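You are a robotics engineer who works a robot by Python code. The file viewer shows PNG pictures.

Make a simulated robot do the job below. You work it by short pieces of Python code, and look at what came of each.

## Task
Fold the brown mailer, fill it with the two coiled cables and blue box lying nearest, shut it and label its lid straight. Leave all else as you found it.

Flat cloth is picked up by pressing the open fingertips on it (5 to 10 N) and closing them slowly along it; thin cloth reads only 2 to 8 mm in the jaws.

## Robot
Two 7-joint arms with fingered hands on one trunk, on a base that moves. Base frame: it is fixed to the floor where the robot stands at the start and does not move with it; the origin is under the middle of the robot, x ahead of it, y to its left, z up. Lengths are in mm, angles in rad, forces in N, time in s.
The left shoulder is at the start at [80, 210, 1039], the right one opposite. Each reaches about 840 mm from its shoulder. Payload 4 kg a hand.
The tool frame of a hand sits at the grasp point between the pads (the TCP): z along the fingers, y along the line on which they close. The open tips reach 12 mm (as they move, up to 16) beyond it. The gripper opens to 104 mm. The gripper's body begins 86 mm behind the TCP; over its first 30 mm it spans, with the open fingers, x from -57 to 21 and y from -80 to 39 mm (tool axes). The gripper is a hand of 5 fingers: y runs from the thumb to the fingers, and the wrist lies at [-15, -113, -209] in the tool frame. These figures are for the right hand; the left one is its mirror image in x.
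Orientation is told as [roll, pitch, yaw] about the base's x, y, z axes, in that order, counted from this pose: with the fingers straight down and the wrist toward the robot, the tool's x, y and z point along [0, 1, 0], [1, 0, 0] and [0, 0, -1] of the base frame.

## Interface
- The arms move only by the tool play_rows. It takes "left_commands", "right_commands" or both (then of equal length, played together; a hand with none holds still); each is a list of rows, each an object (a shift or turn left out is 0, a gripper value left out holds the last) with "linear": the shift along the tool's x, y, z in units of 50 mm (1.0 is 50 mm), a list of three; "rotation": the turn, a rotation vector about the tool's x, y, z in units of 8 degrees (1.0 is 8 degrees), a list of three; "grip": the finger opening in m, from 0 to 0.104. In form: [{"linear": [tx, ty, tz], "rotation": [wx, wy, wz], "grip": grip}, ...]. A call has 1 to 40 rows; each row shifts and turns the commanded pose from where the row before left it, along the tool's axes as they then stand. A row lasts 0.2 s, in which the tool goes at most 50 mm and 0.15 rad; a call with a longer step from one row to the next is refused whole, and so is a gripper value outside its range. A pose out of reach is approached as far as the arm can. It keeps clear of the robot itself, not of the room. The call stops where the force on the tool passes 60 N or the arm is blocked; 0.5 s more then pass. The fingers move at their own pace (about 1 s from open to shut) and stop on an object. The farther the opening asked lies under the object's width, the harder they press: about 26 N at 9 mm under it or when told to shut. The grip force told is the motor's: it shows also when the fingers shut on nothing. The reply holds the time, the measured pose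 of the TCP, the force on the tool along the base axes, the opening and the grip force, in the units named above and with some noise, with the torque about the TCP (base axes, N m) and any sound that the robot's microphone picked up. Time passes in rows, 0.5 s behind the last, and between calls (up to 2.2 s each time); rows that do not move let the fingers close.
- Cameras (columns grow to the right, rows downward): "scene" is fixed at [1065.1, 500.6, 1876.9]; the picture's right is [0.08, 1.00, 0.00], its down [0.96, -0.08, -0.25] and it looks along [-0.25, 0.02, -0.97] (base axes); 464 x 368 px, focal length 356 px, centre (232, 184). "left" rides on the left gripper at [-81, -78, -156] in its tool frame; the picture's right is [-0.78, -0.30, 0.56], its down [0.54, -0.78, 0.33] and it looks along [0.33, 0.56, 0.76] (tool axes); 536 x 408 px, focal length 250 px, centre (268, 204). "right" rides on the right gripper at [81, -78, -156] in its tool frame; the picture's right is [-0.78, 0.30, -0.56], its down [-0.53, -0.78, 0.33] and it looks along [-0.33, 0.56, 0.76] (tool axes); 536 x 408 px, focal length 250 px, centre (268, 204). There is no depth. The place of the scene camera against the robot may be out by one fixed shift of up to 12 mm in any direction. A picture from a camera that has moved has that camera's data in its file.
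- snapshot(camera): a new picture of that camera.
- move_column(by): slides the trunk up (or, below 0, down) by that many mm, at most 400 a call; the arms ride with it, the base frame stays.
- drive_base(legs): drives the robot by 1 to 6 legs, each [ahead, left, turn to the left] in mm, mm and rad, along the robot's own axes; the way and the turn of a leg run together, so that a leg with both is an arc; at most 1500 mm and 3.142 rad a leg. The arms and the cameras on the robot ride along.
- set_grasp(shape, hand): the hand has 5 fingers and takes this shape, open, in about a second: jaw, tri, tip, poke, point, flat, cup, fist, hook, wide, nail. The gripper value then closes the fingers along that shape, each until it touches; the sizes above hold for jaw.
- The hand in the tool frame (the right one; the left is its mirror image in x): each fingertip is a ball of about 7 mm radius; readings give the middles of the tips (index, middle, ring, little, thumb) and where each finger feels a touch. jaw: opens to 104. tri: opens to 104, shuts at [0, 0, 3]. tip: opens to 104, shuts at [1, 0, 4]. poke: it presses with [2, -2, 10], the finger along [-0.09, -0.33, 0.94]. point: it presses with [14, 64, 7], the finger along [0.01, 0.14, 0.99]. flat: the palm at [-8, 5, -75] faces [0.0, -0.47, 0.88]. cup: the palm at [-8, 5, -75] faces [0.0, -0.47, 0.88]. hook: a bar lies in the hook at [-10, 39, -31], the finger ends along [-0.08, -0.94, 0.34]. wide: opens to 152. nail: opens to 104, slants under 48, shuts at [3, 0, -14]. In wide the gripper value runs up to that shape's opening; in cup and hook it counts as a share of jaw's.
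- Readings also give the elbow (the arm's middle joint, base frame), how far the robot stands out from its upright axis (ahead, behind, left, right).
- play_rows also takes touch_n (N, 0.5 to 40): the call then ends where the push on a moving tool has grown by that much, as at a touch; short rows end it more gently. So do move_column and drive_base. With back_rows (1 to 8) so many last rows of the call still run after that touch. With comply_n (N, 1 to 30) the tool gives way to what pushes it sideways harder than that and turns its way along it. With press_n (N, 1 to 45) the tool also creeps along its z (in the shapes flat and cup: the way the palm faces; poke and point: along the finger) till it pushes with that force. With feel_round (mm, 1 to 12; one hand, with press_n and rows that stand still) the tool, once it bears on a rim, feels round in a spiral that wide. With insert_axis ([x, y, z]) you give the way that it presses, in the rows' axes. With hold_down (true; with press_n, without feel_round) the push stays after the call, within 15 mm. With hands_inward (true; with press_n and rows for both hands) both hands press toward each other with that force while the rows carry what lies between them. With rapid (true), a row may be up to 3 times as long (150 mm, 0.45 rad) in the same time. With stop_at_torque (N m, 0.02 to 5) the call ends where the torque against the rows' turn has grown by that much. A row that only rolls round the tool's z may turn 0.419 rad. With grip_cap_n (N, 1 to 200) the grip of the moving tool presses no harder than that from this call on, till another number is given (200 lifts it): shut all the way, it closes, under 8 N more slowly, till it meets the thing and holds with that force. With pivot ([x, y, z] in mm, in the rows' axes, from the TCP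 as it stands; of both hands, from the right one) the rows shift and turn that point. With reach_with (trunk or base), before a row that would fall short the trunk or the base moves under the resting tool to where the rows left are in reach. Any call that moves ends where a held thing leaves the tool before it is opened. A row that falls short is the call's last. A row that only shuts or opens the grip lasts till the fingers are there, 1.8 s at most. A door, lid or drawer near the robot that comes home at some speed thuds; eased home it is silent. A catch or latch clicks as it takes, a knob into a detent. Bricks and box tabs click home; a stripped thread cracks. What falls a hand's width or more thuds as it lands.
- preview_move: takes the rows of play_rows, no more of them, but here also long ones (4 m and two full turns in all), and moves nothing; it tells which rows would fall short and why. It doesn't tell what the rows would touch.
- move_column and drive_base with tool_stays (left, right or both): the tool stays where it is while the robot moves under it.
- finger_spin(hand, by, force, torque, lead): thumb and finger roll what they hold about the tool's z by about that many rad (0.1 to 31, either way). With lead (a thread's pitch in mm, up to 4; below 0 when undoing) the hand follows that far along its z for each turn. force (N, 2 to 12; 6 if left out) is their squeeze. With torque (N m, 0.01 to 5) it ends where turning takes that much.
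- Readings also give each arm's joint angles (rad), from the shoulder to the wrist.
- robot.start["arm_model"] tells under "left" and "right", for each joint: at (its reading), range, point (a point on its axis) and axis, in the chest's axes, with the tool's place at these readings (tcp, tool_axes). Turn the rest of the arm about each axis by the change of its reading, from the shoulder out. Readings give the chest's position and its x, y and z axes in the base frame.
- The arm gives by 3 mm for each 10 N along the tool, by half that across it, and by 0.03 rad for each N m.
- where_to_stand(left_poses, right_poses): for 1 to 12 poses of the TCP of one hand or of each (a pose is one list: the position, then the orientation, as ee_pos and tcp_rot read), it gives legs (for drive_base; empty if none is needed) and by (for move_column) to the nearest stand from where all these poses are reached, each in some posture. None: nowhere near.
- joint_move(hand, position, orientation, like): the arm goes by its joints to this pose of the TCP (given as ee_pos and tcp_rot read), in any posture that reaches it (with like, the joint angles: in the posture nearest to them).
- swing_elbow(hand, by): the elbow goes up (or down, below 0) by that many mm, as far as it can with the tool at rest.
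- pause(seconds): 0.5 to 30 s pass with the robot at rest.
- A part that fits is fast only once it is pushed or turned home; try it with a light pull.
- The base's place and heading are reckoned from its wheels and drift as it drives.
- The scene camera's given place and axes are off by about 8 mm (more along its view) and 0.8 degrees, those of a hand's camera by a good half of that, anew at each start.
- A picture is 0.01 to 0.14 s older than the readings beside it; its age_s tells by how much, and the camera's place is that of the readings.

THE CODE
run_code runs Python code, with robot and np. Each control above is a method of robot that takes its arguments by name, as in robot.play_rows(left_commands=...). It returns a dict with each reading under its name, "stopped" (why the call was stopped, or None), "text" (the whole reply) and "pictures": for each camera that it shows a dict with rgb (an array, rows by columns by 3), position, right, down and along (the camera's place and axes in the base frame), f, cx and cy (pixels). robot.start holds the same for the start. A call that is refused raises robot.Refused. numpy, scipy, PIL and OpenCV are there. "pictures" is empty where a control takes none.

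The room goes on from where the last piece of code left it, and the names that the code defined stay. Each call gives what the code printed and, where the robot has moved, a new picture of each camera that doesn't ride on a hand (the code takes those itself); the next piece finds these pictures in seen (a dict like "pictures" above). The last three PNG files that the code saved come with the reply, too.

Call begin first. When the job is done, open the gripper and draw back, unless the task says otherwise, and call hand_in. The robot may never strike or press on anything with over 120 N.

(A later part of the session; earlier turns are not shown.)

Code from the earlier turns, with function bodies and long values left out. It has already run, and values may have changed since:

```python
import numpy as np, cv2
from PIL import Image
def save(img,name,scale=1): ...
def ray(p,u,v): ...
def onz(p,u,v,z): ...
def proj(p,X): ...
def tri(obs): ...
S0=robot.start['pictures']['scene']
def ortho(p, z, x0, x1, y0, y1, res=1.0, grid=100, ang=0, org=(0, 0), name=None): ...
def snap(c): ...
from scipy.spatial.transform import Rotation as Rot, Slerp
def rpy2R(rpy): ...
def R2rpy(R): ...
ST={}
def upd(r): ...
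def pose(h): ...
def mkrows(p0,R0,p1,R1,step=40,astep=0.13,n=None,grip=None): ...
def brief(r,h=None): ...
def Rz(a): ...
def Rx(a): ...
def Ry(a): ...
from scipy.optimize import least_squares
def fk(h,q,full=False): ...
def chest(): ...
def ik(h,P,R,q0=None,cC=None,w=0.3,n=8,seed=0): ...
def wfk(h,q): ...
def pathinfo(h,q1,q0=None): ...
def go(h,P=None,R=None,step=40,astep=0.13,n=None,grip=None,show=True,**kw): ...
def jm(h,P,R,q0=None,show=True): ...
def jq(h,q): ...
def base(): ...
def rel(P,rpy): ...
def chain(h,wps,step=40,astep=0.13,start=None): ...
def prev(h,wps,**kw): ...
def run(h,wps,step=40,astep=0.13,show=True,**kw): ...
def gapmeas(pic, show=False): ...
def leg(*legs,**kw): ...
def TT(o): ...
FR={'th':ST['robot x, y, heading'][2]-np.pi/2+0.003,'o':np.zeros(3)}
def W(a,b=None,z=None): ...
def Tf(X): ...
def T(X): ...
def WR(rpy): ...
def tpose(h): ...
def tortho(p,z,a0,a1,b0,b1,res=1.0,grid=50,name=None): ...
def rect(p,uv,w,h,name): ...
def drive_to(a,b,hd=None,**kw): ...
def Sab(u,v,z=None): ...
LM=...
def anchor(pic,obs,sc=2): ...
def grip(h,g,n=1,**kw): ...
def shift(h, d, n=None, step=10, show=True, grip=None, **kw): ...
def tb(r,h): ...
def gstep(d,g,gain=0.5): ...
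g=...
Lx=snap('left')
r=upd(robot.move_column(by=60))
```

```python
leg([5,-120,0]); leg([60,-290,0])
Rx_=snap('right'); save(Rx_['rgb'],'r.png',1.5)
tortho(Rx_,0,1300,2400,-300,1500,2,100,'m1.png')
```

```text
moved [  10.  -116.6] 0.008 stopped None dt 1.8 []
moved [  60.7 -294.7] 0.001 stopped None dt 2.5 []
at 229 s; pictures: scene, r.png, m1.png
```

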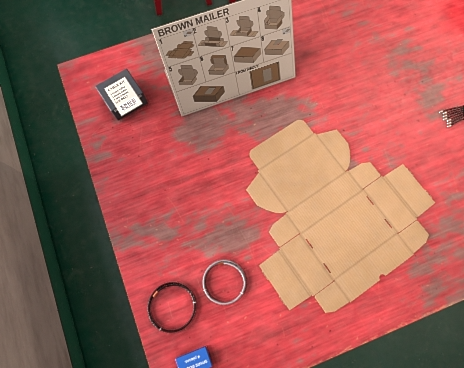

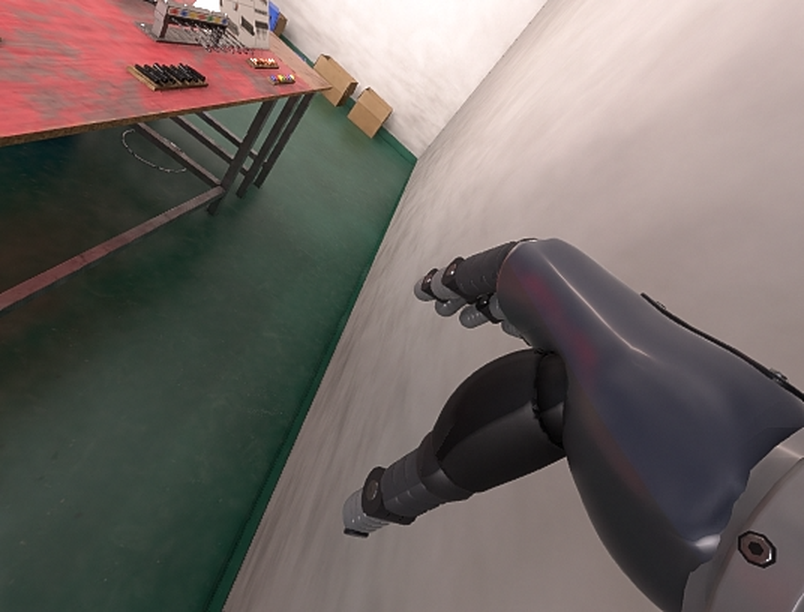

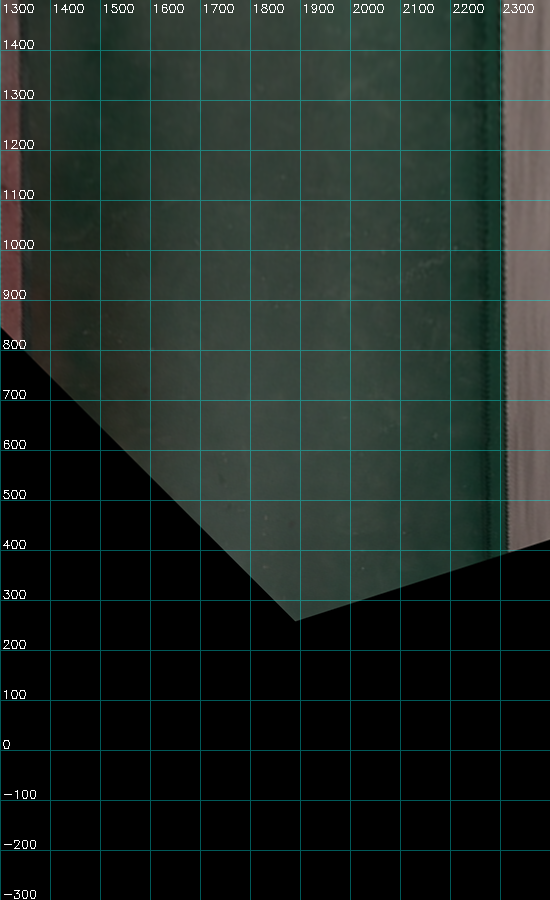

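```python
drive_to(1830,690,np.pi+0.21)
run('left',[rel([480,200,1050],[0,0,0])]); run('right',[rel([480,-200,1050],[0,0,0])])
Lx=snap('left'); save(Lx['rgb'],'l.png',2);Rx_=snap('right'); save(Rx_['rgb'],'r.png',2)
```

```text
base [1831.8  709.4] -2.9192 stopped None dt 10.0 [549.0, 270.0, 290.0, 303.0]
left pos [1133.8, 926.6, 1051.3] rot [0.0, 0.003, -2.506] F [-0.7, 0.0, -0.1] w 102.8 gf 0.1
   q [-0.276, 0.307, 0.323, 1.979, -0.059, -1.625, -0.087] elbow [1730.3  499.  1053.4]
right pos [897.1, 1243.7, 1049.3] rot [0.006, 0.002, -2.51] F [-0.2, 0.3, 0.1] w 103.7 gf 0.0
   q [0.494, 0.346, -0.555, 1.965, 0.126, -1.609, 0.143] elbow [1628.8  929.6 1058.8]
at 242 s; pictures: scene, l.png, r.png
```

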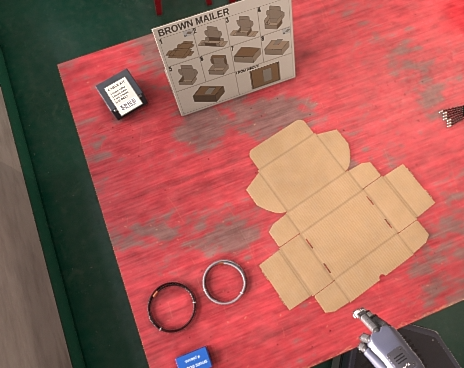

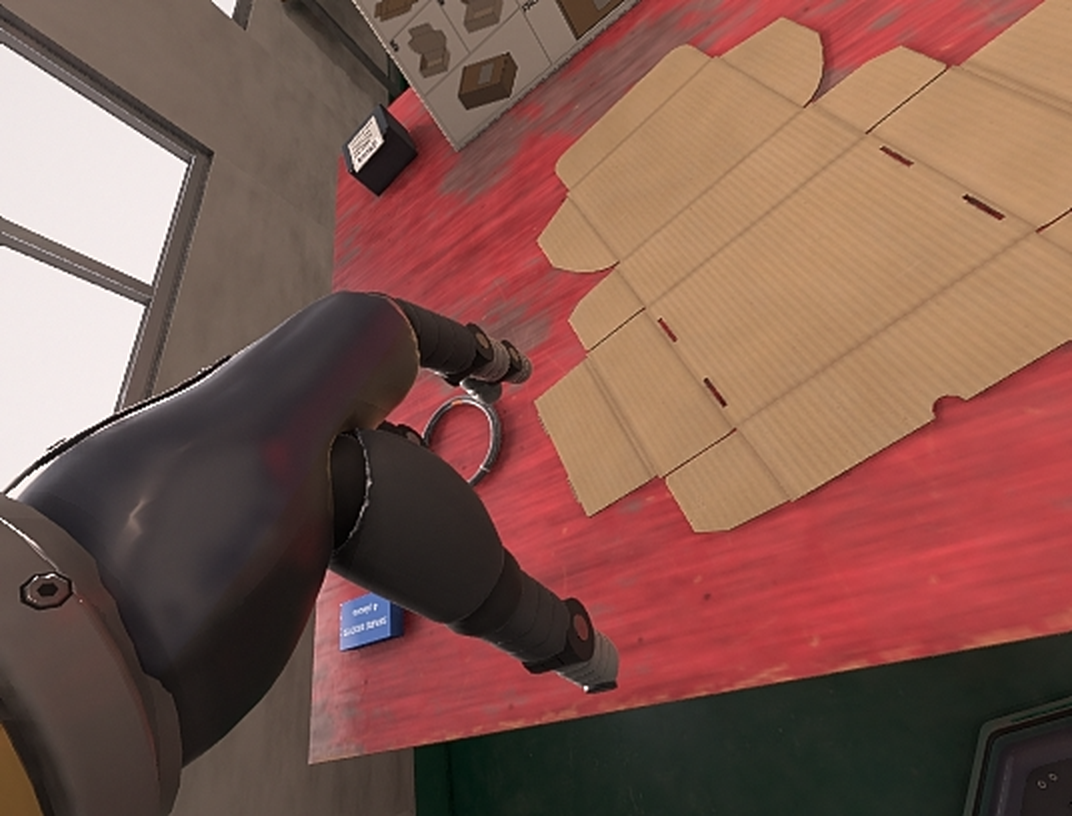

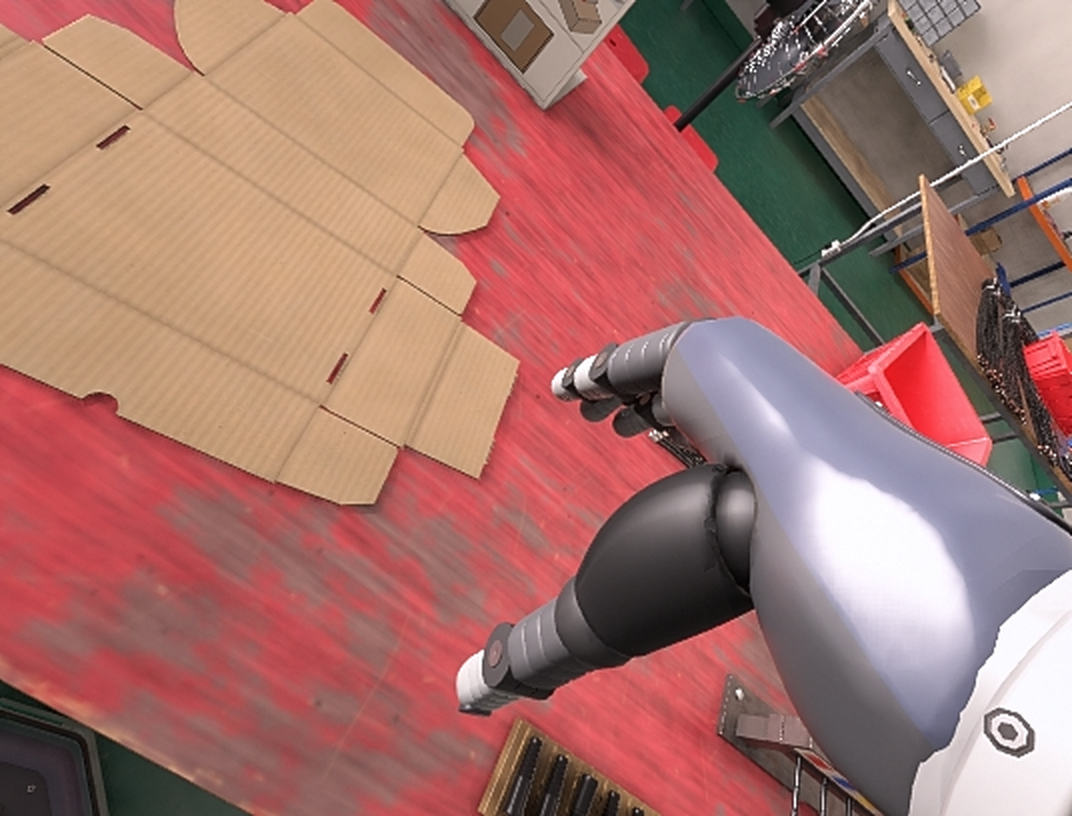

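```python
for k in LM: LM[k][2]=761
anchor(Lx,{'signC':(457,151),'blankFL':(590,516),'blankRL':(535,402),'dustL':(537,240)})
FT=dict(FR)
drive_to(1735,685,np.pi+0.21)
def snapx(h):
    p=snap(h); p['tool']=pose(h); p['h']=h; return p
def both(wl,wr,step=40,astep=0.13,show=False,**kw):
    a=chain('left',wl,step,astep) if wl else []; b=chain('right',wr,step,astep) if wr else []
    n=max(len(a),len(b)); z={'linear':[0,0,0]}
    a+= [z]*(n-len(a)); b+=[z]*(n-len(b))
    for i in range(0,n,40):
        r=upd(robot.play_rows(left_commands=a[i:i+40],right_commands=b[i:i+40],**kw))
        if r['stopped']: break
    if show: tb(r,'left'); tb(r,'right')
    else:
        if r['stopped']: print(r['stopped'])
        for l in r['text'].split('\n'):
            if 'reach' in l: print('   !!',l)
    return r
r=upd(robot.move_column(by=-120))
CAL=[]
for (x,y,z,ro,pi,ya) in [(480,200,1000,0,0,0),(520,170,900,0,0,0.3),(450,260,860,0,0.1,-0.3),(560,200,950,0.3,-0.1,0),(480,230,900,-0.3,0.15,-0.6),(600,180,860,0,0.1,0.5),(430,170,930,0.2,0.2,0.2)]:
    both([rel([x,y,z],[ro,pi,ya])],[rel([x,-y,z],[-ro,pi,-ya])])
    upd(robot.pause(seconds=0.5))
    CAL+=[snapx('left'),snapx('right')]
print(len(CAL))
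save(np.vstack([np.hstack([c['rgb'] for c in CAL[i:i+4]]) for i in (0,4,8)]),'a.png',0.7)
```

```text
res [[4.4, 3.1], [-2.2, -0.5], [-0.1, -2.2], [-2.1, -0.4]] base was (array([1831.8,  709.5,    0. ]), -2.919203673205103) now [1836.9  687.3    0. ] -2.9845169164354663
base [1732.3  684.7] -2.9265 stopped None dt 2.2 [560.0, 270.0, 290.0, 313.0]
14
at 263 s; pictures: scene, a.png
```

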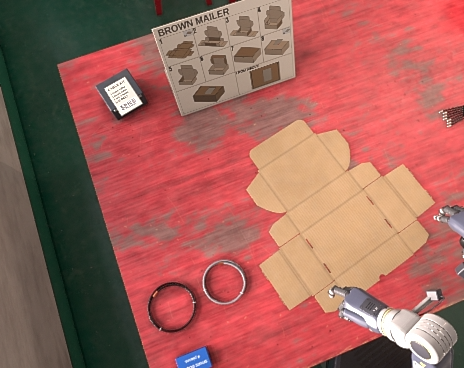

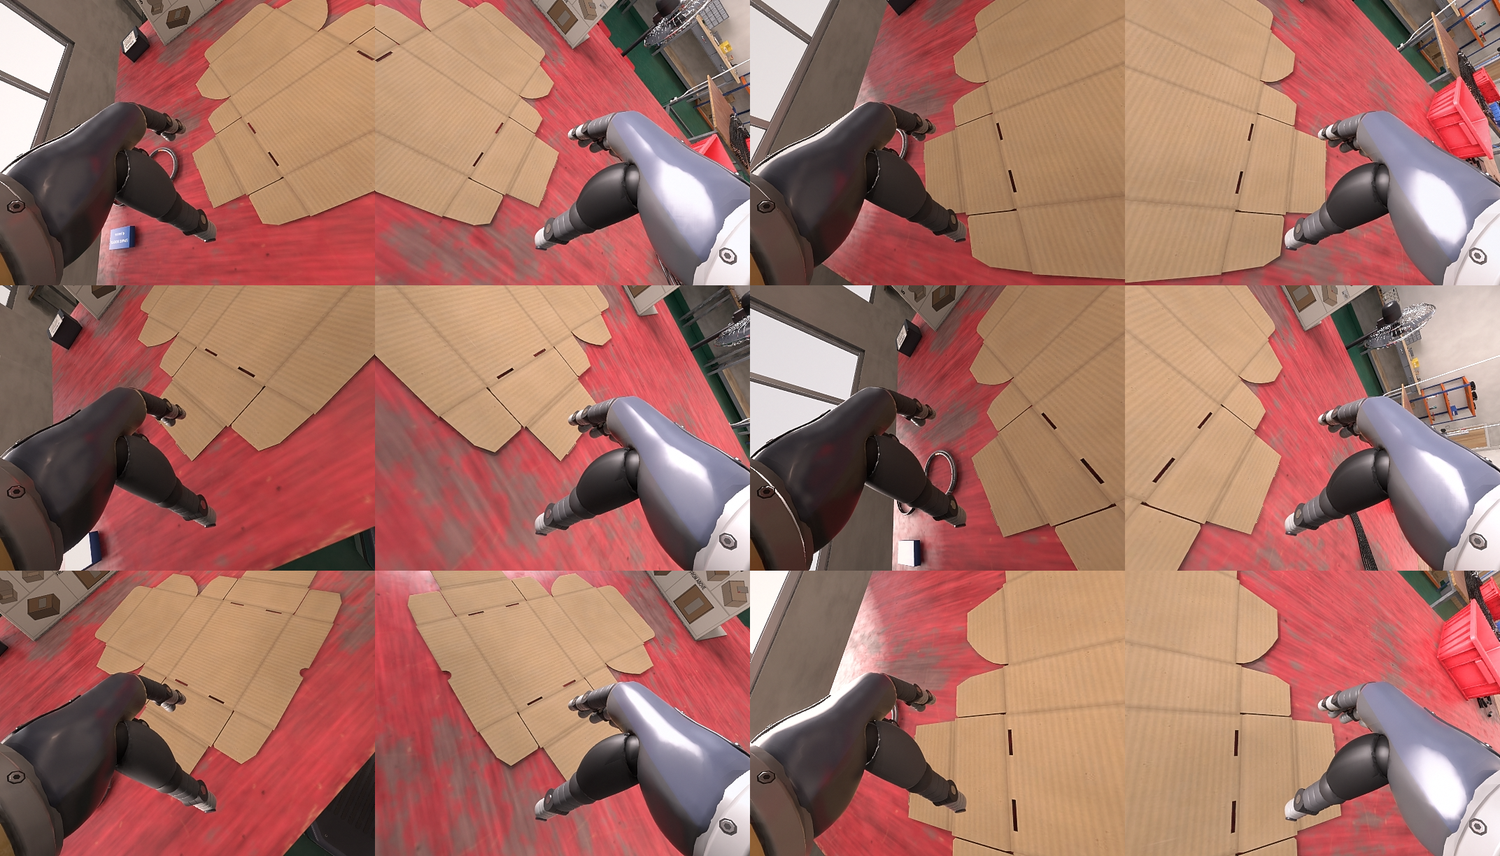

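```python
c=W(1172,566,0); FR={'th':FT['th']+np.pi+0.214,'o':c}
print(T(base()[0]),base()[1]-FR['th'])
def up_ortho(p,z,x0,x1,y0,y1,res=1.0,grid=50,name=None):
    # picture: up = +x (away from the robot), left = +y ; labels on top are -y
    return ortho(p,z,-y1,-y0,x0,x1,res,grid,ang=FR['th']-np.pi/2,org=FR['o'][:2],name=name)
up_ortho(CAL[0],762,-170,400,-320,320,0.55,50,'a.png'); up_ortho(CAL[1],762,-170,400,-320,320,0.55,50,'b.png');
```

```text
[-572.7    3.     0. ] -6.28210957002526
at 263 s; pictures: a.png, b.png
```

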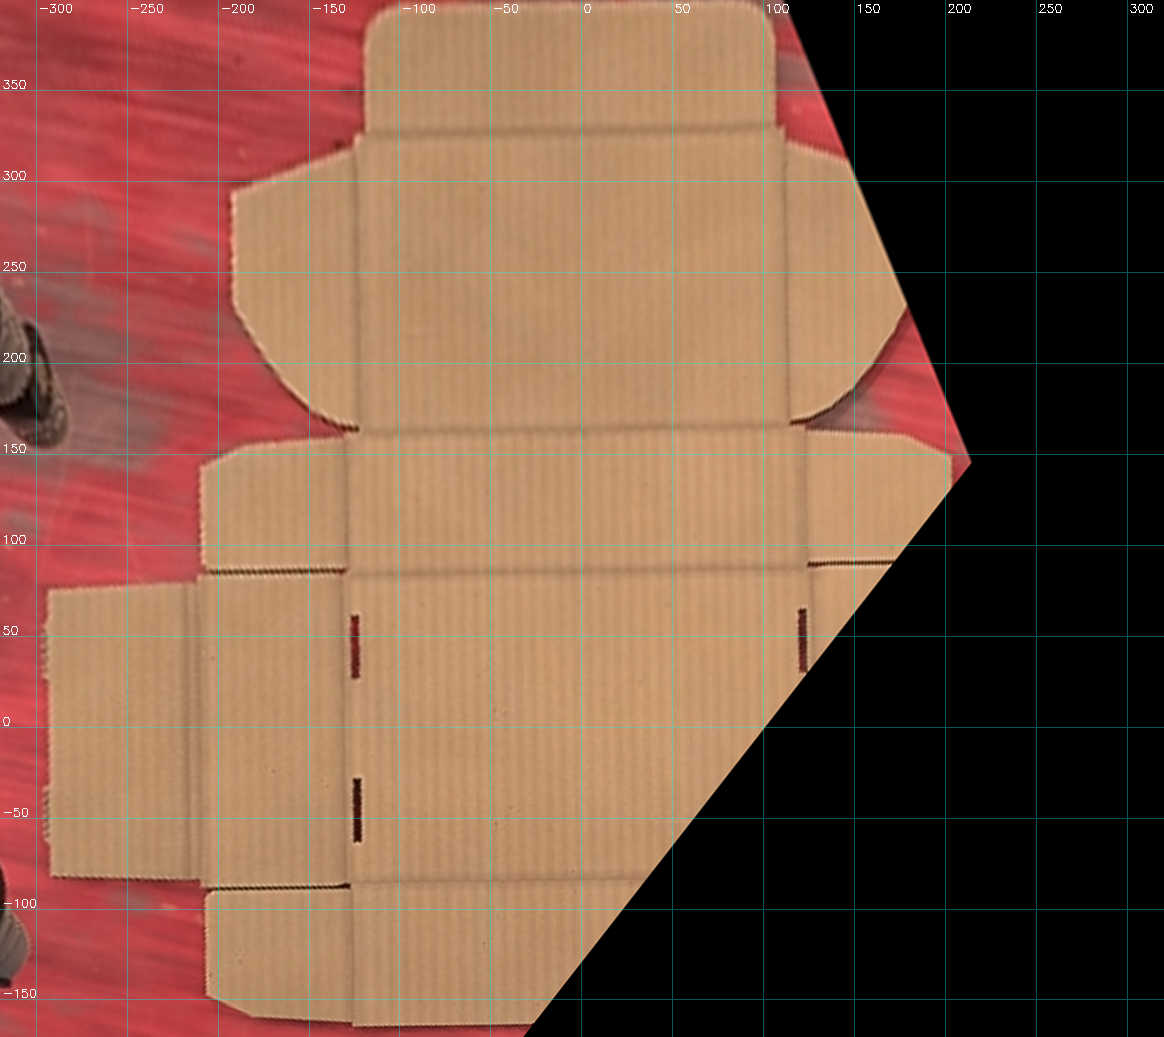

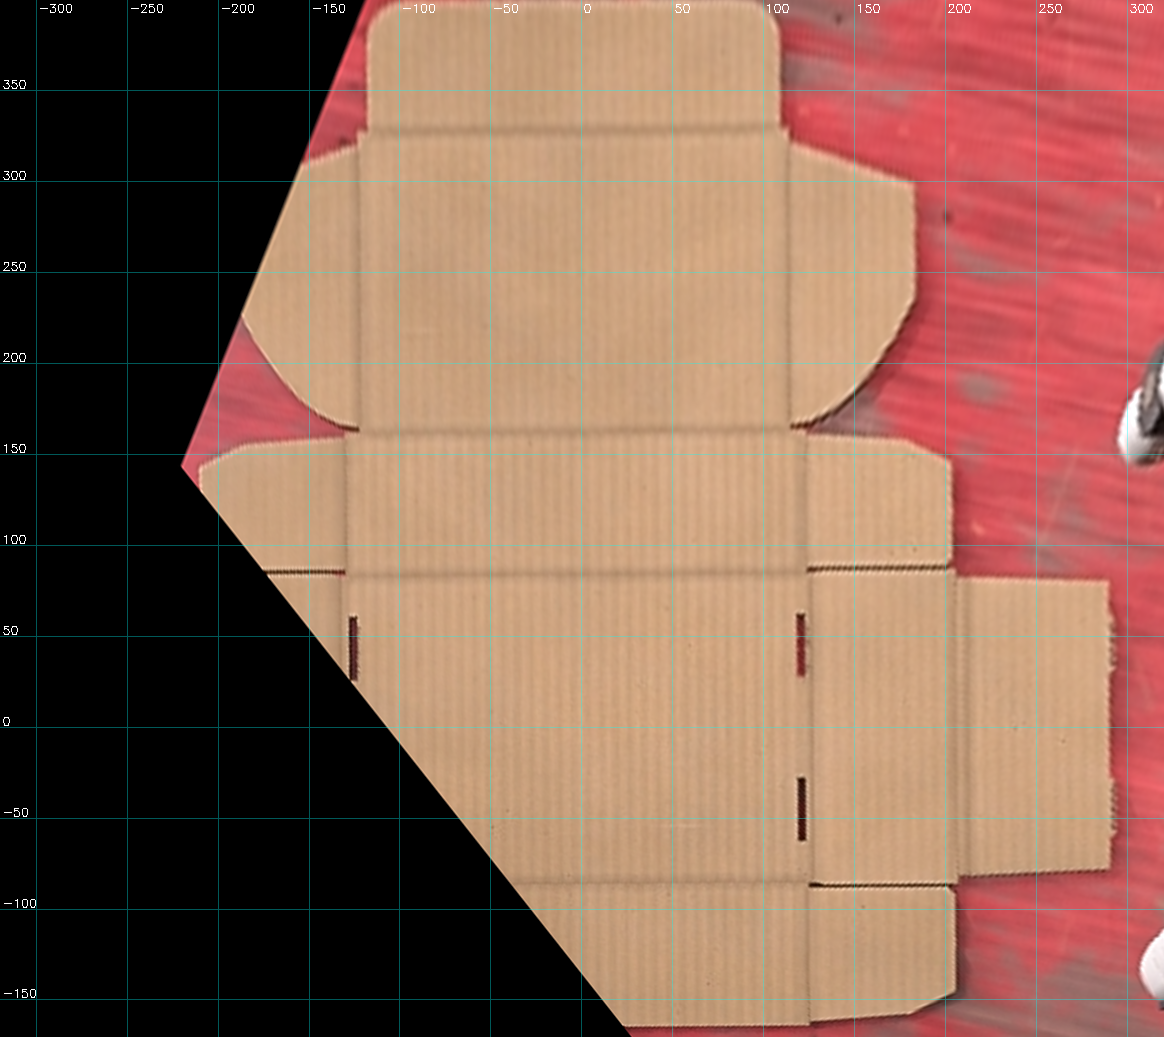

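```python
feat={}
for s,nm,dy in((1,'L',0),(-1,'R',0)):
    for k,(x,y) in dict(slotF=(-45,122),slotB=(45,122),innF=(-80,291),innB=(78,291),earF=(-147,206),earF2=(-160,181),earFw=(-163,126),cutF=(-87,208),cutB=(86,208),earB=(145,206),notchB=(164,120),dust=(297,188),dust2=(325,117),cF=(-86,128),cB=(86,128)).items():
        feat[k+nm]=np.array([x,s*y+2.5,762.])
feat['notch']=np.array([-158,2,762.])
RES=0.5
def patch(p,c,half,z=762):
    im=up_ortho(p,z,c[0]-half,c[0]+half,c[1]-half,c[1]+half,RES,0).astype(np.float32)
    return im
def chan(im): return cv2.GaussianBlur(im[...,1]/(im[...,0]+20),(0,0),1.2)+cv2.GaussianBlur(im[...,1],(0,0),1.2)/400
obs=[]
for k,c in feat.items():
    half=24 if 'slot' in k else 14
    # reference: closest camera among 0/1
    ref=CAL[0] if c[1]>0 else CAL[1]
    t=patch(ref,c,half)
    if (t.sum(2)<5).any(): continue
    for i,p in enumerate(CAL):
        s=patch(p,c,half+8)
        if (s.sum(2)<5).any(): continue
        m=cv2.matchTemplate(chan(s),chan(t),cv2.TM_CCOEFF_NORMED); _,mx,_,(u,v)=cv2.minMaxLoc(m)
        if mx<0.9 or u in(0,m.shape[1]-1) or v in (0,m.shape[0]-1): continue
        du=0.5*(m[v,u-1]-m[v,u+1])/(m[v,u-1]-2*m[v,u]+m[v,u+1]); dv=0.5*(m[v-1,u]-m[v+1,u])/(m[v-1,u]-2*m[v,u]+m[v+1,u])
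        X=c+np.array([-(v+dv-16)*RES,-(u+du-16)*RES,0]); obs.append((k,i,proj(p,W(X))))
print(len(obs))
names=sorted({o[0] for o in obs if sum(q[0]==o[0] for q in obs)>=3}); obs=[o for o in obs if o[0] in names]
def corr(p,d):
    C=np.array([p['right'],p['down'],p['along']]).T
    C2=C@Rot.from_rotvec(d[3:]*1e-3).as_matrix(); q=dict(p)
    q['position']=np.array(p['position'])+C@d[:3]; q['right'],q['down'],q['along']=C2.T; return q
def resid(x):
    d={'left':x[:6],'right':x[6:12]}; P=x[12:12+3*len(names)].reshape(-1,3); e=x[12+3*len(names):].reshape(-1,6)
    cams=[corr(p,d[p['h']]+e[i]) for i,p in enumerate(CAL)]
    r=[proj(cams[i],W(P[names.index(k)]))-uv for k,i,uv in obs]
    return np.concatenate([np.ravel(r)/0.4,x[:12]/np.tile([4,4,4,6,6,6],2),(e/np.array([.7,.7,.7,2,2,2])).ravel(),[(P[names.index(k),2]-762)/0.7 for k in names if 'slot' in k]])
x0=np.concatenate([np.zeros(12),np.ravel([feat[k] for k in names]),np.zeros(6*len(CAL))])
o=least_squares(resid,x0,loss='soft_l1')
print(np.round(o.x[:12],1), 'rms px',np.sqrt(np.mean((o.fun[:2*len(obs)]*0.4)**2)), 'before',np.sqrt(np.mean((resid(x0)[:2*len(obs)]*0.4)**2)))
for k,P in zip(names,o.x[12:12+3*len(names)].reshape(-1,3)): print(k,np.round(P,1),sum(q[0]==k for q in obs))
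```

```text
195
[ 2.8  5.3  2.6  4.9 -6.1 -3.5 -3.1 -0.3  3.8  7.5 -1.8 -5.8] rms px 0.07203163860927658 before 1.1968964193436362
cBL [ 83.6 132.8 761.9] 9
cBR [  86.4 -121.1  762. ] 9
cFL [-87.2 132.8 761.5] 6
cFR [ -83.9 -122.8  761.7] 6
cutBL [ 83.5 212.5 762. ] 6
cutBR [  87.1 -200.5  761.9] 7
cutFL [-88.3 211.6 761.6] 7
cutFR [ -84.3 -201.9  761.8] 8
dust2L [323.5 122.6 761.7] 7
dust2R [ 323.8 -108.4  761.9] 6
dustL [294.6 193.2 762.2] 7
dustR [ 296.6 -179.1  761.9] 7
earBL [142.2 210.6 762.3] 6
earBR [ 145.5 -198.1  762. ] 6
earF2L [-160.6  184.4  762.5] 5
earF2R [-156.7 -175.5  761.4] 5
earFL [-147.8  209.4  762.1] 6
earFR [-143.7 -200.4  761.8] 6
earFwL [-163.4  130.5  761.4] 5
earFwR [-160.1 -121.4  761.7] 5
innBL [ 75.3 294.7 762.1] 5
innBR [  79.6 -282.4  762.3] 4
innFL [-81.7 293.8 762. ] 5
innFR [ -76.7 -284.1  761.7] 5
notchBL [162.  125.3 761.4] 9
notchBR [ 164.2 -112.9  761.4] 9
slotBL [ 42.8 127.  762.1] 7
slotBR [  45.7 -115.6  762. ] 8
slotFL [-46.6 126.8 762. ] 7
slotFR [ -43.4 -116.4  762. ] 7
at 263 s; pictures: none, as the robot has not moved
```

```python
DC={'left':o.x[:6].copy(),'right':o.x[6:12].copy()}
def snap(c):
    p=robot.snapshot(camera=c)['pictures'][c]
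    if c in DC: p=corr(p,DC[c])
    return p
FR={'th':FR['th']+0.009,'o':W(-0.3,5.4,0)}
print(T(base()[0]))
def M(h,x,y,z,ro=0,pi=0,ya=0): return (W(x,y,z),WR([ro,pi,ya]))
r=upd(robot.set_grasp(shape='nail',hand='left')); print(r['left_fingertips'])
wl=[M('l',-20,110,880,0,0,0)]; wr=[M('r',-130,-130,930,0,-0.4,0.6),M('r',-10,-10,900,0,-0.85,1.3)]
if prev('left',wl) and prev('right',wr): both(wl,wr,show=True)
Rx_=snap('right'); save(Rx_['rgb'],'r.png',2)
```

```text
[-572.4    2.8    0. ]
[[-0.1, 57.7, 2.8], [9.2, -3.2, -45.1], [25.5, -7.0, -54.9], [35.2, -9.1, -61.7], [-0.5, -60.3, 1.5]]
4 every row is in reach
15 every row is in reach
left T [-20.  108.  880.2] [-0.004  0.005 -0.001] F [-0.1  0.2 -0.2] w 103.9 gf 0.0 touch None
right T [-13.7 -12.  901.5] [ 0.004 -0.852  1.3  ] F [-0.9  0.1  0.9] w 103.8 gf 0.0 touch None
at 267 s; pictures: scene, r.png
```

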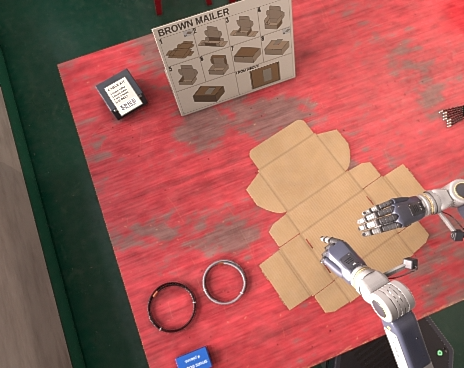

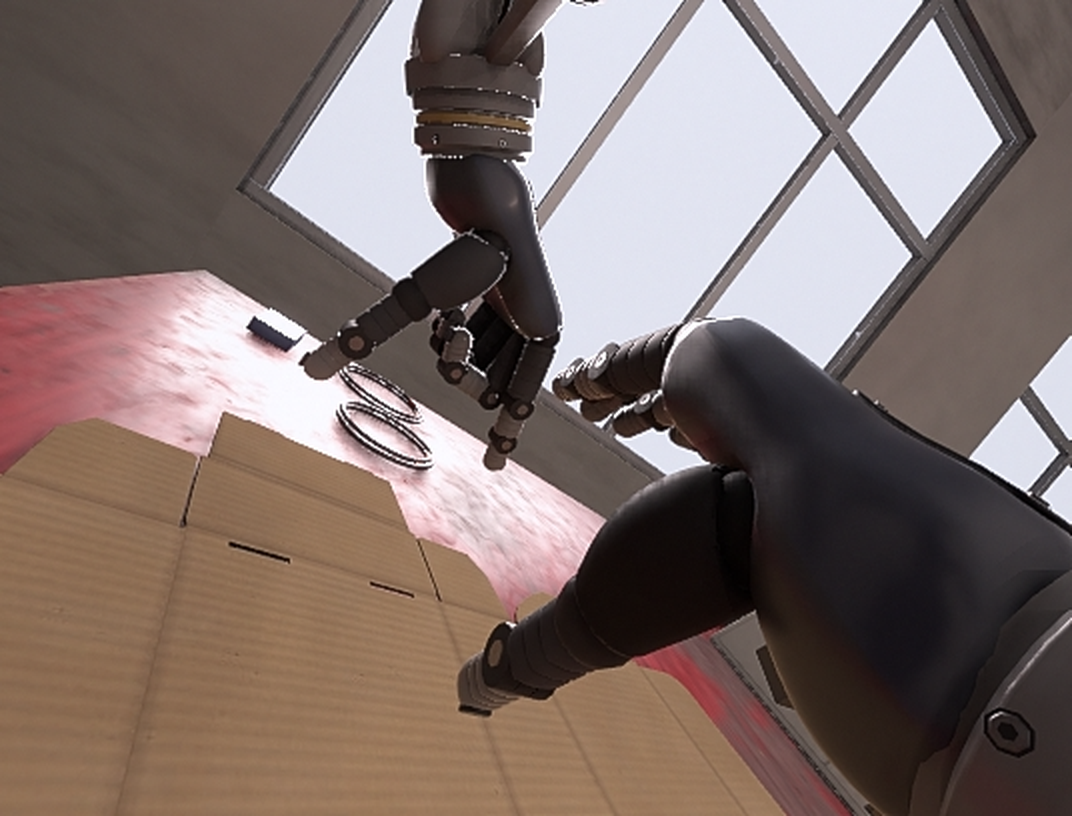

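```python
def planeview(p,O,ex,ey,u0,u1,v0,v1,res=0.5,grid=20,gamma=1.0):
    U,V=np.meshgrid(np.arange(u0,u1,res),np.arange(v1,v0,-res))
    X=np.array(O)+U[...,None]*np.array(ex)+V[...,None]*np.array(ey)
    uv=proj(p,X).astype(np.float32); dep=(X-np.array(p['position']))@np.array(p['along']); uv[dep<=0]=-10
    im=cv2.remap(p['rgb'],uv[...,0]-0.5,uv[...,1]-0.5,cv2.INTER_CUBIC)
    im=np.ascontiguousarray((255*(im/255.)**gamma).astype(np.uint8))
    if grid:
        ov=im.copy()
        for g in np.arange(np.ceil(u0/grid)*grid,u1,grid):
            u=int((g-u0)/res); cv2.line(ov,(u,0),(u,im.shape[0]),(0,255,255),1)
            for I in(im,ov): cv2.putText(I,str(int(g)),(u+2,12),0,0.35,(0,0,255),1)
        for g in np.arange(np.ceil(v0/grid)*grid,v1,grid):
            v=int((v1-g)/res); cv2.line(ov,(0,v),(im.shape[1],v),(0,255,255),1)
            for I in(im,ov): cv2.putText(I,str(int(g)),(2,v-2),0,0.35,(0,0,255),1)
        im=cv2.addWeighted(im,0.7,ov,0.3,0)
    return im
run('right',[M('r',10,-30,915,0,-0.85,1.3)],show=False)
ims=[]
def side(lbl):
    P,R=pose('left'); im=planeview(snap('right'),P,R[:,1],-R[:,2],-100,110,-25,150,0.45,20,0.55)
    cv2.putText(im,lbl,(20,380),0,0.7,(255,255,0),2); ims.append(im); print(lbl,ST['left_grip_width'],ST['left_fingertips'])
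def g_(h,g,n=3,**kw): return upd(robot.play_rows(**{h+'_commands':[{'grip':float(g)}]*n},**kw))
for g in (0.104,0.06,0.04,0.02,0.0):
    g_('left',g); side('nail %g'%g)
for sh,gs in (('tip',(0.0,)),('jaw',(0.104,0.04,0.0)),('hook',(0.104,)),('point',(None,)),('poke',(None,))):
    upd(robot.set_grasp(shape=sh,hand='left'))
    for g in gs:
        if g is not None: g_('left',g)
        side('%s %s'%(sh,g))
save(np.vstack([np.hstack(ims[i:i+3]) for i in (0,3)]),'a.png'); save(np.vstack([np.hstack(ims[i:i+3]) for i in (6,9)]),'b.png')
```

```text
nail 0.104 103.9 [[-0.1, 57.7, 2.8], [8.1, -2.7, -46.2], [25.5, -7.0, -54.9], [35.2, -9.1, -61.7], [-0.5, -60.3, 1.5]]
nail 0.06 59.4 [[0.0, 37.2, -4.5], [8.1, -2.7, -46.2], [25.5, -7.0, -54.9], [35.2, -9.1, -61.7], [0.9, -38.0, -5.7]]
nail 0.04 40.5 [[-1.9, 28.2, -13.4], [8.1, -2.7, -46.2], [25.5, -7.0, -54.9], [35.2, -9.1, -61.7], [-1.3, -27.8, -15.4]]
nail 0.02 19.4 [[-3.4, 18.2, -12.8], [8.6, -3.9, -47.7], [25.5, -7.0, -54.9], [35.9, -7.9, -62.5], [-2.9, -17.9, -15.0]]
nail 0 0.1 [[-5.0, 2.7, -13.7], [9.7, -3.7, -51.2], [24.6, -6.6, -59.8], [36.2, -8.6, -65.5], [-1.7, -7.1, -14.7]]
tip 0.0 0.0 [[-2.1, 2.3, 3.9], [9.2, -3.1, -51.4], [23.6, -6.9, -58.7], [36.0, -8.1, -64.9], [0.2, -7.8, 3.0]]
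jaw 0.104 98.2 [[-6.0, 58.1, 3.3], [11.0, 59.3, 3.9], [27.1, 60.5, -0.4], [43.3, 56.2, -18.0], [-0.3, -60.4, 2.3]]
jaw 0.04 40.0 [[-5.5, 27.2, 4.3], [11.2, 27.2, 4.9], [27.0, 28.3, 0.6], [43.0, 29.5, -11.7], [0.0, -27.6, 2.9]]
jaw 0.0 0.1 [[-8.0, 3.0, 4.5], [11.1, 2.1, 3.0], [27.0, 4.0, 0.0], [43.2, 5.6, -12.9], [0.9, -3.1, 2.0]]
hook 0.104 40.0 [[-7.8, 32.6, -16.9], [10.9, 36.7, -9.2], [27.0, 32.6, -15.8], [47.4, 20.6, -29.7], [-49.5, 48.3, -42.5]]
point None 0.1 [[-13.7, 66.7, -0.4], [9.8, -6.7, -54.9], [24.9, -11.1, -58.3], [37.2, -11.9, -60.4], [-17.6, 34.2, -26.9]]
poke None 0.1 [[-2.0, 7.4, 5.2], [9.3, -3.0, -43.7], [24.8, -7.1, -50.8], [37.3, -8.2, -57.5], [-9.8, 0.6, -40.0]]
at 292 s; pictures: scene, a.png, b.png
```

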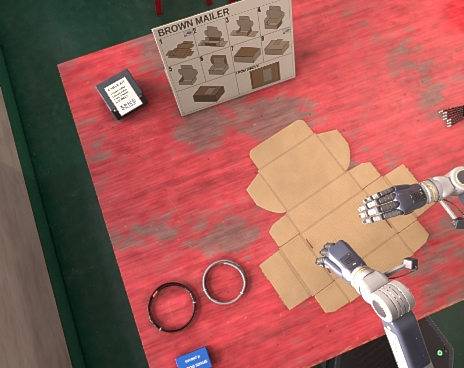

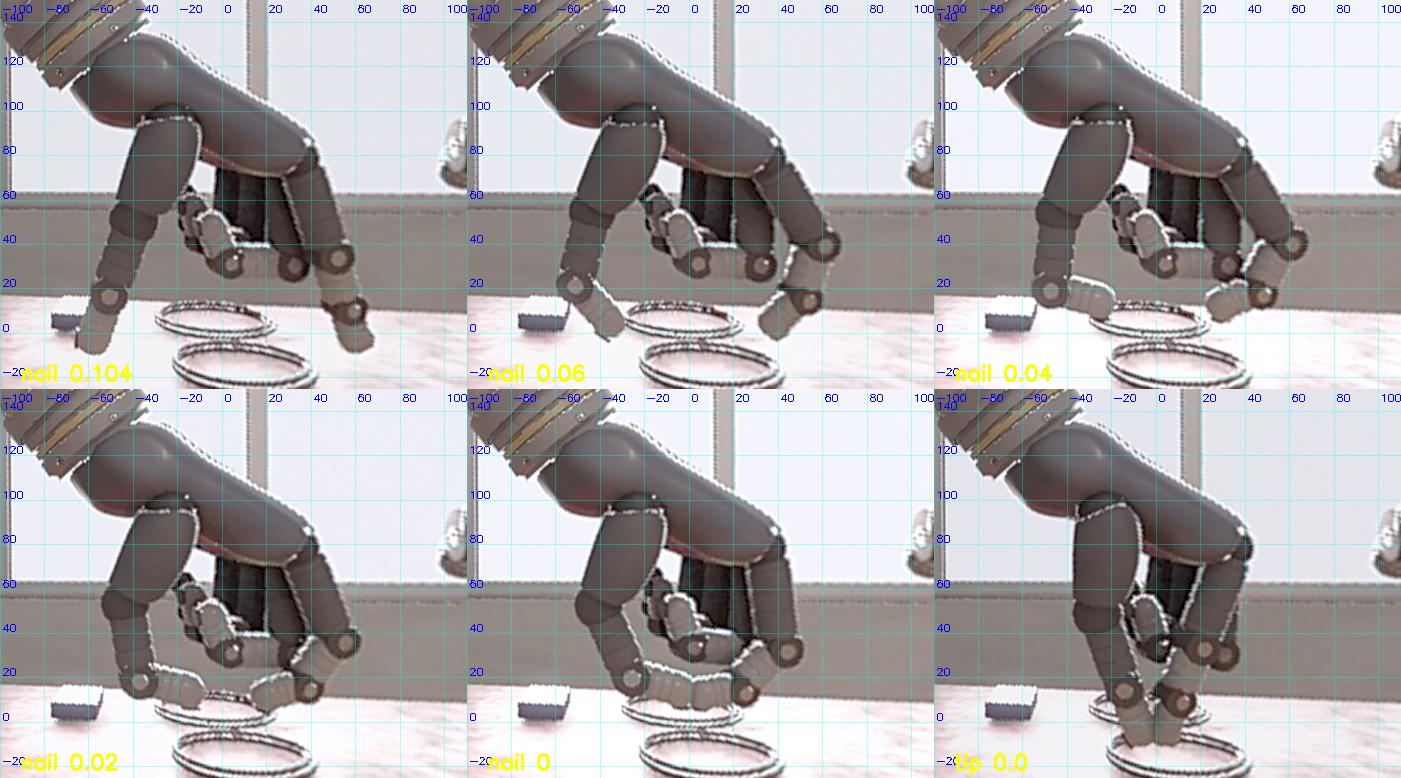

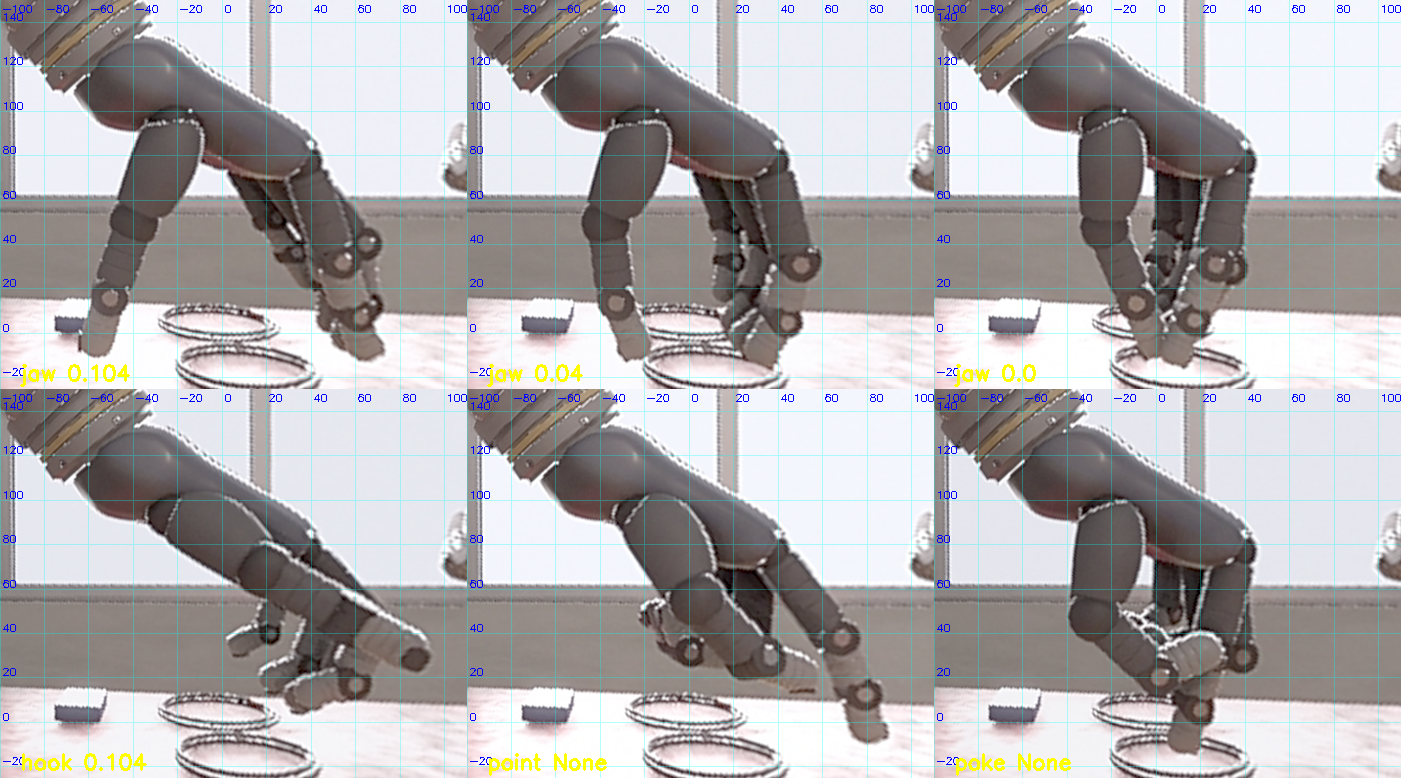

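```python
run('right',[M('r',-60,-110,900,0,-0.3,0.9)],show=False)
upd(robot.set_grasp(shape='poke',hand='right')); print(ST['right_fingertips'],ST['left_fingertips'])
r=upd(robot.move_column(by=-30)); print(r['chest position'])
wl=[M('l',-10,105,785,0,0,-0.7)]; wr=[M('r',-10,-105,785,0,0,0.7)]
if prev('left',wl) and prev('right',wr): both(wl,wr,show=True)
print(ST['left_joint angles'],T(ST['left_elbow']),ST['right_joint angles'],T(ST['right_elbow']))
r=shift('left',[0,0,-18],step=3,touch_n=2); r=shift('right',[0,0,-18],step=3,touch_n=2)
```

```text
[[1.6, 6.8, 4.9], [-8.8, -2.9, -44.7], [-24.8, -8.1, -49.7], [-37.6, -9.3, -57.2], [10.0, -0.1, -37.6]] [[-2.0, 0.1, 3.1], [9.6, -3.7, -46.8], [25.6, -6.6, -54.2], [37.5, -8.1, -62.1], [-6.0, -3.0, -40.0]]
[1311.7, 1318.1, 1194.8]
6 every row is in reach
3 every row is in reach
left T [ -7.6 105.5 787.7] [ 0.005 -0.004 -0.698] F [ 0.1  0.2 -0.1] w 0.1 gf 0.0 touch None
right T [  -8.5 -103.6  785.9] [ 0.    -0.001  0.704] F [-0.1 -0.7  0.1] w 0.2 gf 0.1 touch None
[-0.227, 0.466, 0.264, 1.314, 0.311, -1.271, -0.75] [-378.2  179.2  919.5] [0.431, 0.564, -0.764, 1.3, 0.648, -1.121, -0.447] [-369.4 -281.8  930.3]
left T [ -7.8 105.7 773.7] [ 0.004 -0.004 -0.697] F [-0.2  1.1 -0.2] w 0.1 gf 0.0 touch None
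  STOPPED stopped in row 6 (left hand): the force on the tool changed by as much as was asked; the commanded pose now lies on the row's line, as far along as the tool got
right T [ -10.7 -103.6  773.7] [ 0.    -0.001  0.704] F [-0.2 -0.6  2.2] w 0.2 gf 0.1 touch [[5.2, 3.2, 11.4], None, None, None, None]
  STOPPED stopped in row 6 (right hand): the force on the tool changed by as much as was asked; the commanded pose now lies on the row's line, as far along as the tool got
at 301 s; pictures: scene
```

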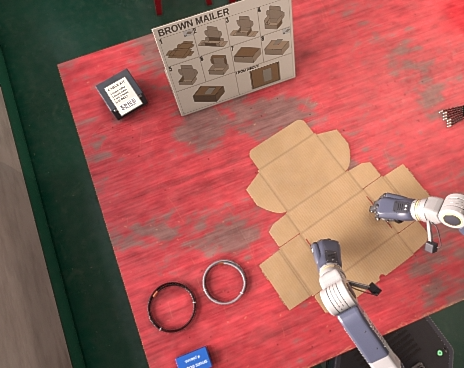

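```python
def rigid_rows(h,c,ang,d,n):
    p,R=pose(h); cW=W(c); dW=Rz(FR['th'])@np.array(d,float); rows=[]; pp,RR=p,R
    for i in range(1,n+1):
        s=i/n; p1=cW+Rz(ang*s)@(p-cW)+dW*s; R1=Rz(ang*s)@R
        rows+=mkrows(pp,RR,p1,R1,n=1); pp,RR=p1,R1
    return rows
def drag(c,ang,d,n,f=6):
    r=upd(robot.play_rows(left_commands=[{}]*3+rigid_rows('left',c,ang,d,n),right_commands=[{}]*3+rigid_rows('right',c,ang,d,n),press_n=f)); tb(r,'left'); tb(r,'right'); return r
r=drag([0,0,762],-0.08,[-50,10,0],10)
```

```text
left T [-48.1 116.9 773.7] [ 0.003 -0.007 -0.775] F [ 0.3 -0.5  4.3] w 0.1 gf 0.1 touch [[-4.7, 2.0, 9.5], None, None, None, None]
right T [-68.6 -92.7 773.5] [-0.004 -0.008  0.622] F [2.  1.1 5.1] w 0.2 gf 0.0 touch [[5.1, 3.4, 10.6], None, None, None, None]
at 304 s; pictures: scene
```

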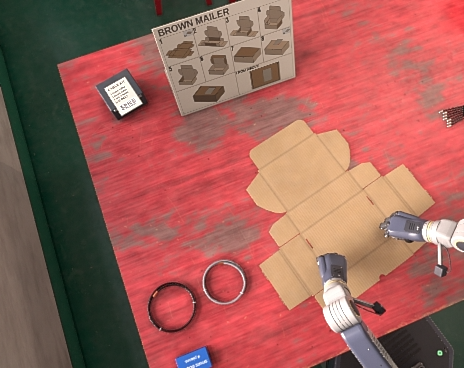

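```python
def MP(pt,x,y,z,ro=0,pi=0,ya=0,g=None):
    R=WR([ro,pi,ya]); o=(W(x,y,z)-R@np.array(pt,float),R)
    return o if g is None else o+(g,)
def tips(h):
    p,R=pose(h); return np.array([Tf(p+R@np.array(t)) for t in ST[h+'_fingertips']])
def touches(h):
    p,R=pose(h); t=ST.get(h+'_touch')
    return None if t is None else [None if q is None else T(p+R@np.array(q)).tolist() for q in t]
def upd(r):
    for h in('left','right'): ST.pop(h+'_touch',None)
    for k,v in r.items():
        if k not in('pictures',): ST[k]=v
    return r
pl=[-2,5,4.5]; pr=[2,6,4.7]
wl=[M('l',-48,117,800,0,0,-0.77),MP(pl,10,105,782,0,-0.68,-0.7)]; wr=[M('r',-68,-93,800,0,0,0.62),MP(pr,10,-105,782,0,-0.68,0.7)]
if prev('left',wl) and prev('right',wr): both(wl,wr,show=True)
r=shift('left',[0,0,-18],step=3,touch_n=2); r=shift('right',[0,0,-18],step=3,touch_n=2)
print(tips('left')[0],tips('right')[0])
r=drag([0,0,762],-0.08,[-50,10,0],10)
```

```text
7 every row is in reach
7 every row is in reach
left T [  2.  110.5 779.3] [ 0.007 -0.676 -0.705] F [0.6 0.  0.2] w 0.1 gf 0.0 touch None
right T [   4.2 -110.3  779.2] [ 0.011 -0.672  0.694] F [-0.2 -0.7  0.2] w 0.2 gf 0.0 touch None
left T [  4.  110.5 770.9] [ 0.003 -0.673 -0.704] F [-1.4  0.8  0.6] w 0.1 gf 0.0 touch None
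  STOPPED stopped in row 5 (left hand): the force on the tool changed by as much as was asked; the commanded pose now lies on the row's line, as far along as the tool got
right T [   3.8 -110.   769. ] [ 0.008 -0.669  0.695] F [ 0.  -0.9  1.1] w 0.2 gf 0.0 touch [[2.2, -0.3, 9.5], None, None, None, None]
  STOPPED stopped in row 5 (right hand): the force on the tool changed by as much as was asked; the commanded pose now lies on the row's line, as far along as the tool got
[  4.00001129 108.05548599 769.32710404] [   6.86915721 -105.12648896  768.87068359]
left T [-32.4 119.  767.8] [ 0.008 -0.691 -0.784] F [ 4.1 -1.1 11.4] w 0.1 gf 0.1 touch [[-2.4, 0.2, 7.5], None, None, None, None]
right T [ -49.4 -102.5  768.5] [ 0.005 -0.678  0.61 ] F [ 3.8  0.8 11.8] w 0.2 gf 0.0 touch [[1.6, -1.3, 7.8], None, None, None, None]
at 313 s; pictures: scene
```

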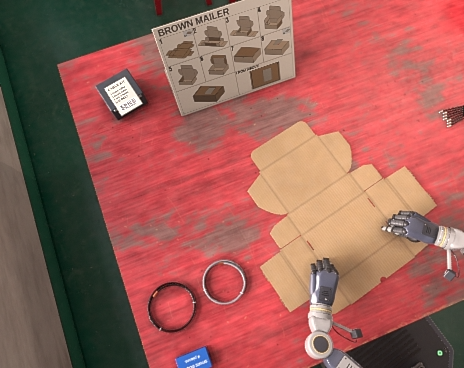

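```python
# blank model: panels in flat coordinates (x to the back, y to the left)
def mirror(P): return [(x,-y) for x,y in P]
dust=[(165,118),(166,128),(172,143),(190,162),(212,178),(234,188),(296,188),(319,118)]
PAN={'base':[(-85,-128),(85,-128),(85,128),(-85,128)],
 'front':[(-85,-126),(-85,126),(-163,126),(-163,-126)],
 'back':[(85,-126),(85,126),(163,126),(163,-126)],
 'lid':[(163,-118),(163,118),(326,118),(326,-118)],
 'tuck':[(326,-112),(326,112),(385,112),(395,107),(398,97),(398,-97),(395,-107),(385,-112)]}
for s,f in(('L',lambda P:P),('R',mirror)):
    PAN['earF'+s]=f([(-87,126),(-87,205),(-146,205),(-158,180),(-160,126)])
    PAN['earB'+s]=f([(87,126),(87,205),(144,205),(156,180),(160,126)])
    PAN['side'+s]=f([(-85,128),(85,128),(85,206),(-85,206)])
    PAN['top'+s]=f([(-82,206),(82,206),(82,212),(-82,212)])
    PAN['inn'+s]=f([(-82,212),(82,212),(78.5,289),(-78.5,289)])
    PAN['dust'+s]=f(dust)
# hinge: parent, point, axis (positive folds up/inward)
HG={'front':('base',(-85,0),(0,1,0)),'back':('base',(85,0),(0,-1,0)),'lid':('back',(163,0),(0,-1,0)),'tuck':('lid',(326,0),(0,-1,0))}
for s,g in(('L',1),('R',-1)):
    HG['earF'+s]=('front',(0,126*g),(g,0,0)); HG['earB'+s]=('back',(0,126*g),(g,0,0)); HG['side'+s]=('base',(0,128*g),(g,0,0))
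    HG['top'+s]=('side'+s,(0,206*g),(g,0,0)); HG['inn'+s]=('top'+s,(0,212*g),(g,0,0)); HG['dust'+s]=('lid',(0,118*g),(g,0,0))
ZB=762.
def panelT(k,A):
    if k=='base':
        R=Rz(A.get('th',0))@Rot.from_rotvec([A.get('rx',0),A.get('ry',0),0]).as_matrix(); return R,np.array([A.get('x',0),A.get('y',0),ZB+A.get('z',0)])
    par,pt,ax=HG[k]; R,t=panelT(par,A); pt=np.array([*pt,0.]); Ri=Rot.from_rotvec(np.array(ax,float)*np.radians(A.get(k,0))).as_matrix()
    return R@Ri, t+R@(pt-Ri@pt)
def ppt(k,A,x,y,z=0):
    R,t=panelT(k,A); return R@np.array([x,y,z],float)+t
def WW(X): return np.array(X,float)@Rz(FR['th']).T+FR['o']
def overlay(p,A,sc=2,crop=None,name=None,only=None,gamma=1.0):
    im=np.array(Image.fromarray(p['rgb']).resize((int(p['rgb'].shape[1]*sc),int(p['rgb'].shape[0]*sc)),Image.LANCZOS))
    if gamma!=1: im=(255*(im/255.)**gamma).astype(np.uint8)
    if A is not None:
      for k,P in PAN.items():
        if only and k not in only: continue
        X=WW([ppt(k,A,*q) for q in P])
        for a,b in zip(X,np.roll(X,1,0)):
            if min((a-p['position'])@p['along'],(b-p['position'])@p['along'])<20: continue
            u,v=(proj(p,[a,b])*sc-0.5)*16; cv2.line(im,tuple(map(int,u)),tuple(map(int,v)),(0,255,255),1,cv2.LINE_AA,4)
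    if crop: im=im[int(crop[2]*sc):int(crop[3]*sc),int(crop[0]*sc):int(crop[1]*sc)]
    if name: Image.fromarray(im).save(name)
    return im
pts=[((-78.5,289),(868,932)),((78.5,289),(778,797)),((78.5,-289),(1210,492)),((-78.5,-289),(1306,608)),((296,188),(738,571)),((296,-188),(1011,390)),((-45,121.5),(981,804)),((45,121.5),(928,731)),((45,-121.5),(1111,601)),((-45,-121.5),(1165,670)),((-146,205),(976,939)),((-146,-205),(1287,704)),((326,116),(776,510)),((326,-116),(945,400))]
C0=np.array([S0['right'],S0['down'],S0['along']]).T
def mkS(x):
    C=Rz(x[5])@Rot.from_rotvec([x[3],x[4],0]).as_matrix()@C0
    q=dict(S0); q['position']=x[:3].copy(); q['right'],q['down'],q['along']=C.T; return q
def rs(x):
    q=mkS(x); return np.concatenate([np.ravel([proj(q,W(a,b,762))-np.array(uv)/3 for (a,b),uv in pts])/0.4,[(x[2]-1877)/8,x[3]/0.01,x[4]/0.01]])
o=least_squares(rs,[1065,500,1877,0,0,0.1],x_scale=[1,1,1,.001,.001,.001]); print(o.x,np.abs(o.fun).max()*0.4)
SC=mkS(o.x); SCT=dict(position=Tf(SC['position']),C=Rz(-FR['th'])@np.array([SC['right'],SC['down'],SC['along']]).T)
def snap(c):
    p=robot.snapshot(camera=c)['pictures'][c]
    if c in DC: p=corr(p,DC[c])
    else:
        p=dict(p); p['position']=W(SCT['position']); p['right'],p['down'],p['along']=(Rz(FR['th'])@SCT['C']).T
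    return p
S=snap('scene'); overlay(S,{},4,(220,464,100,368),'a.png'); overlay(snap('left'),{},2,None,'l.png');
```

```text
[ 1.03147508e+03  6.01968829e+02  1.87999062e+03 -1.58044335e-03
 -6.09942860e-03  1.86486386e-01] 0.8892768085449347
at 313 s; pictures: a.png, l.png
```

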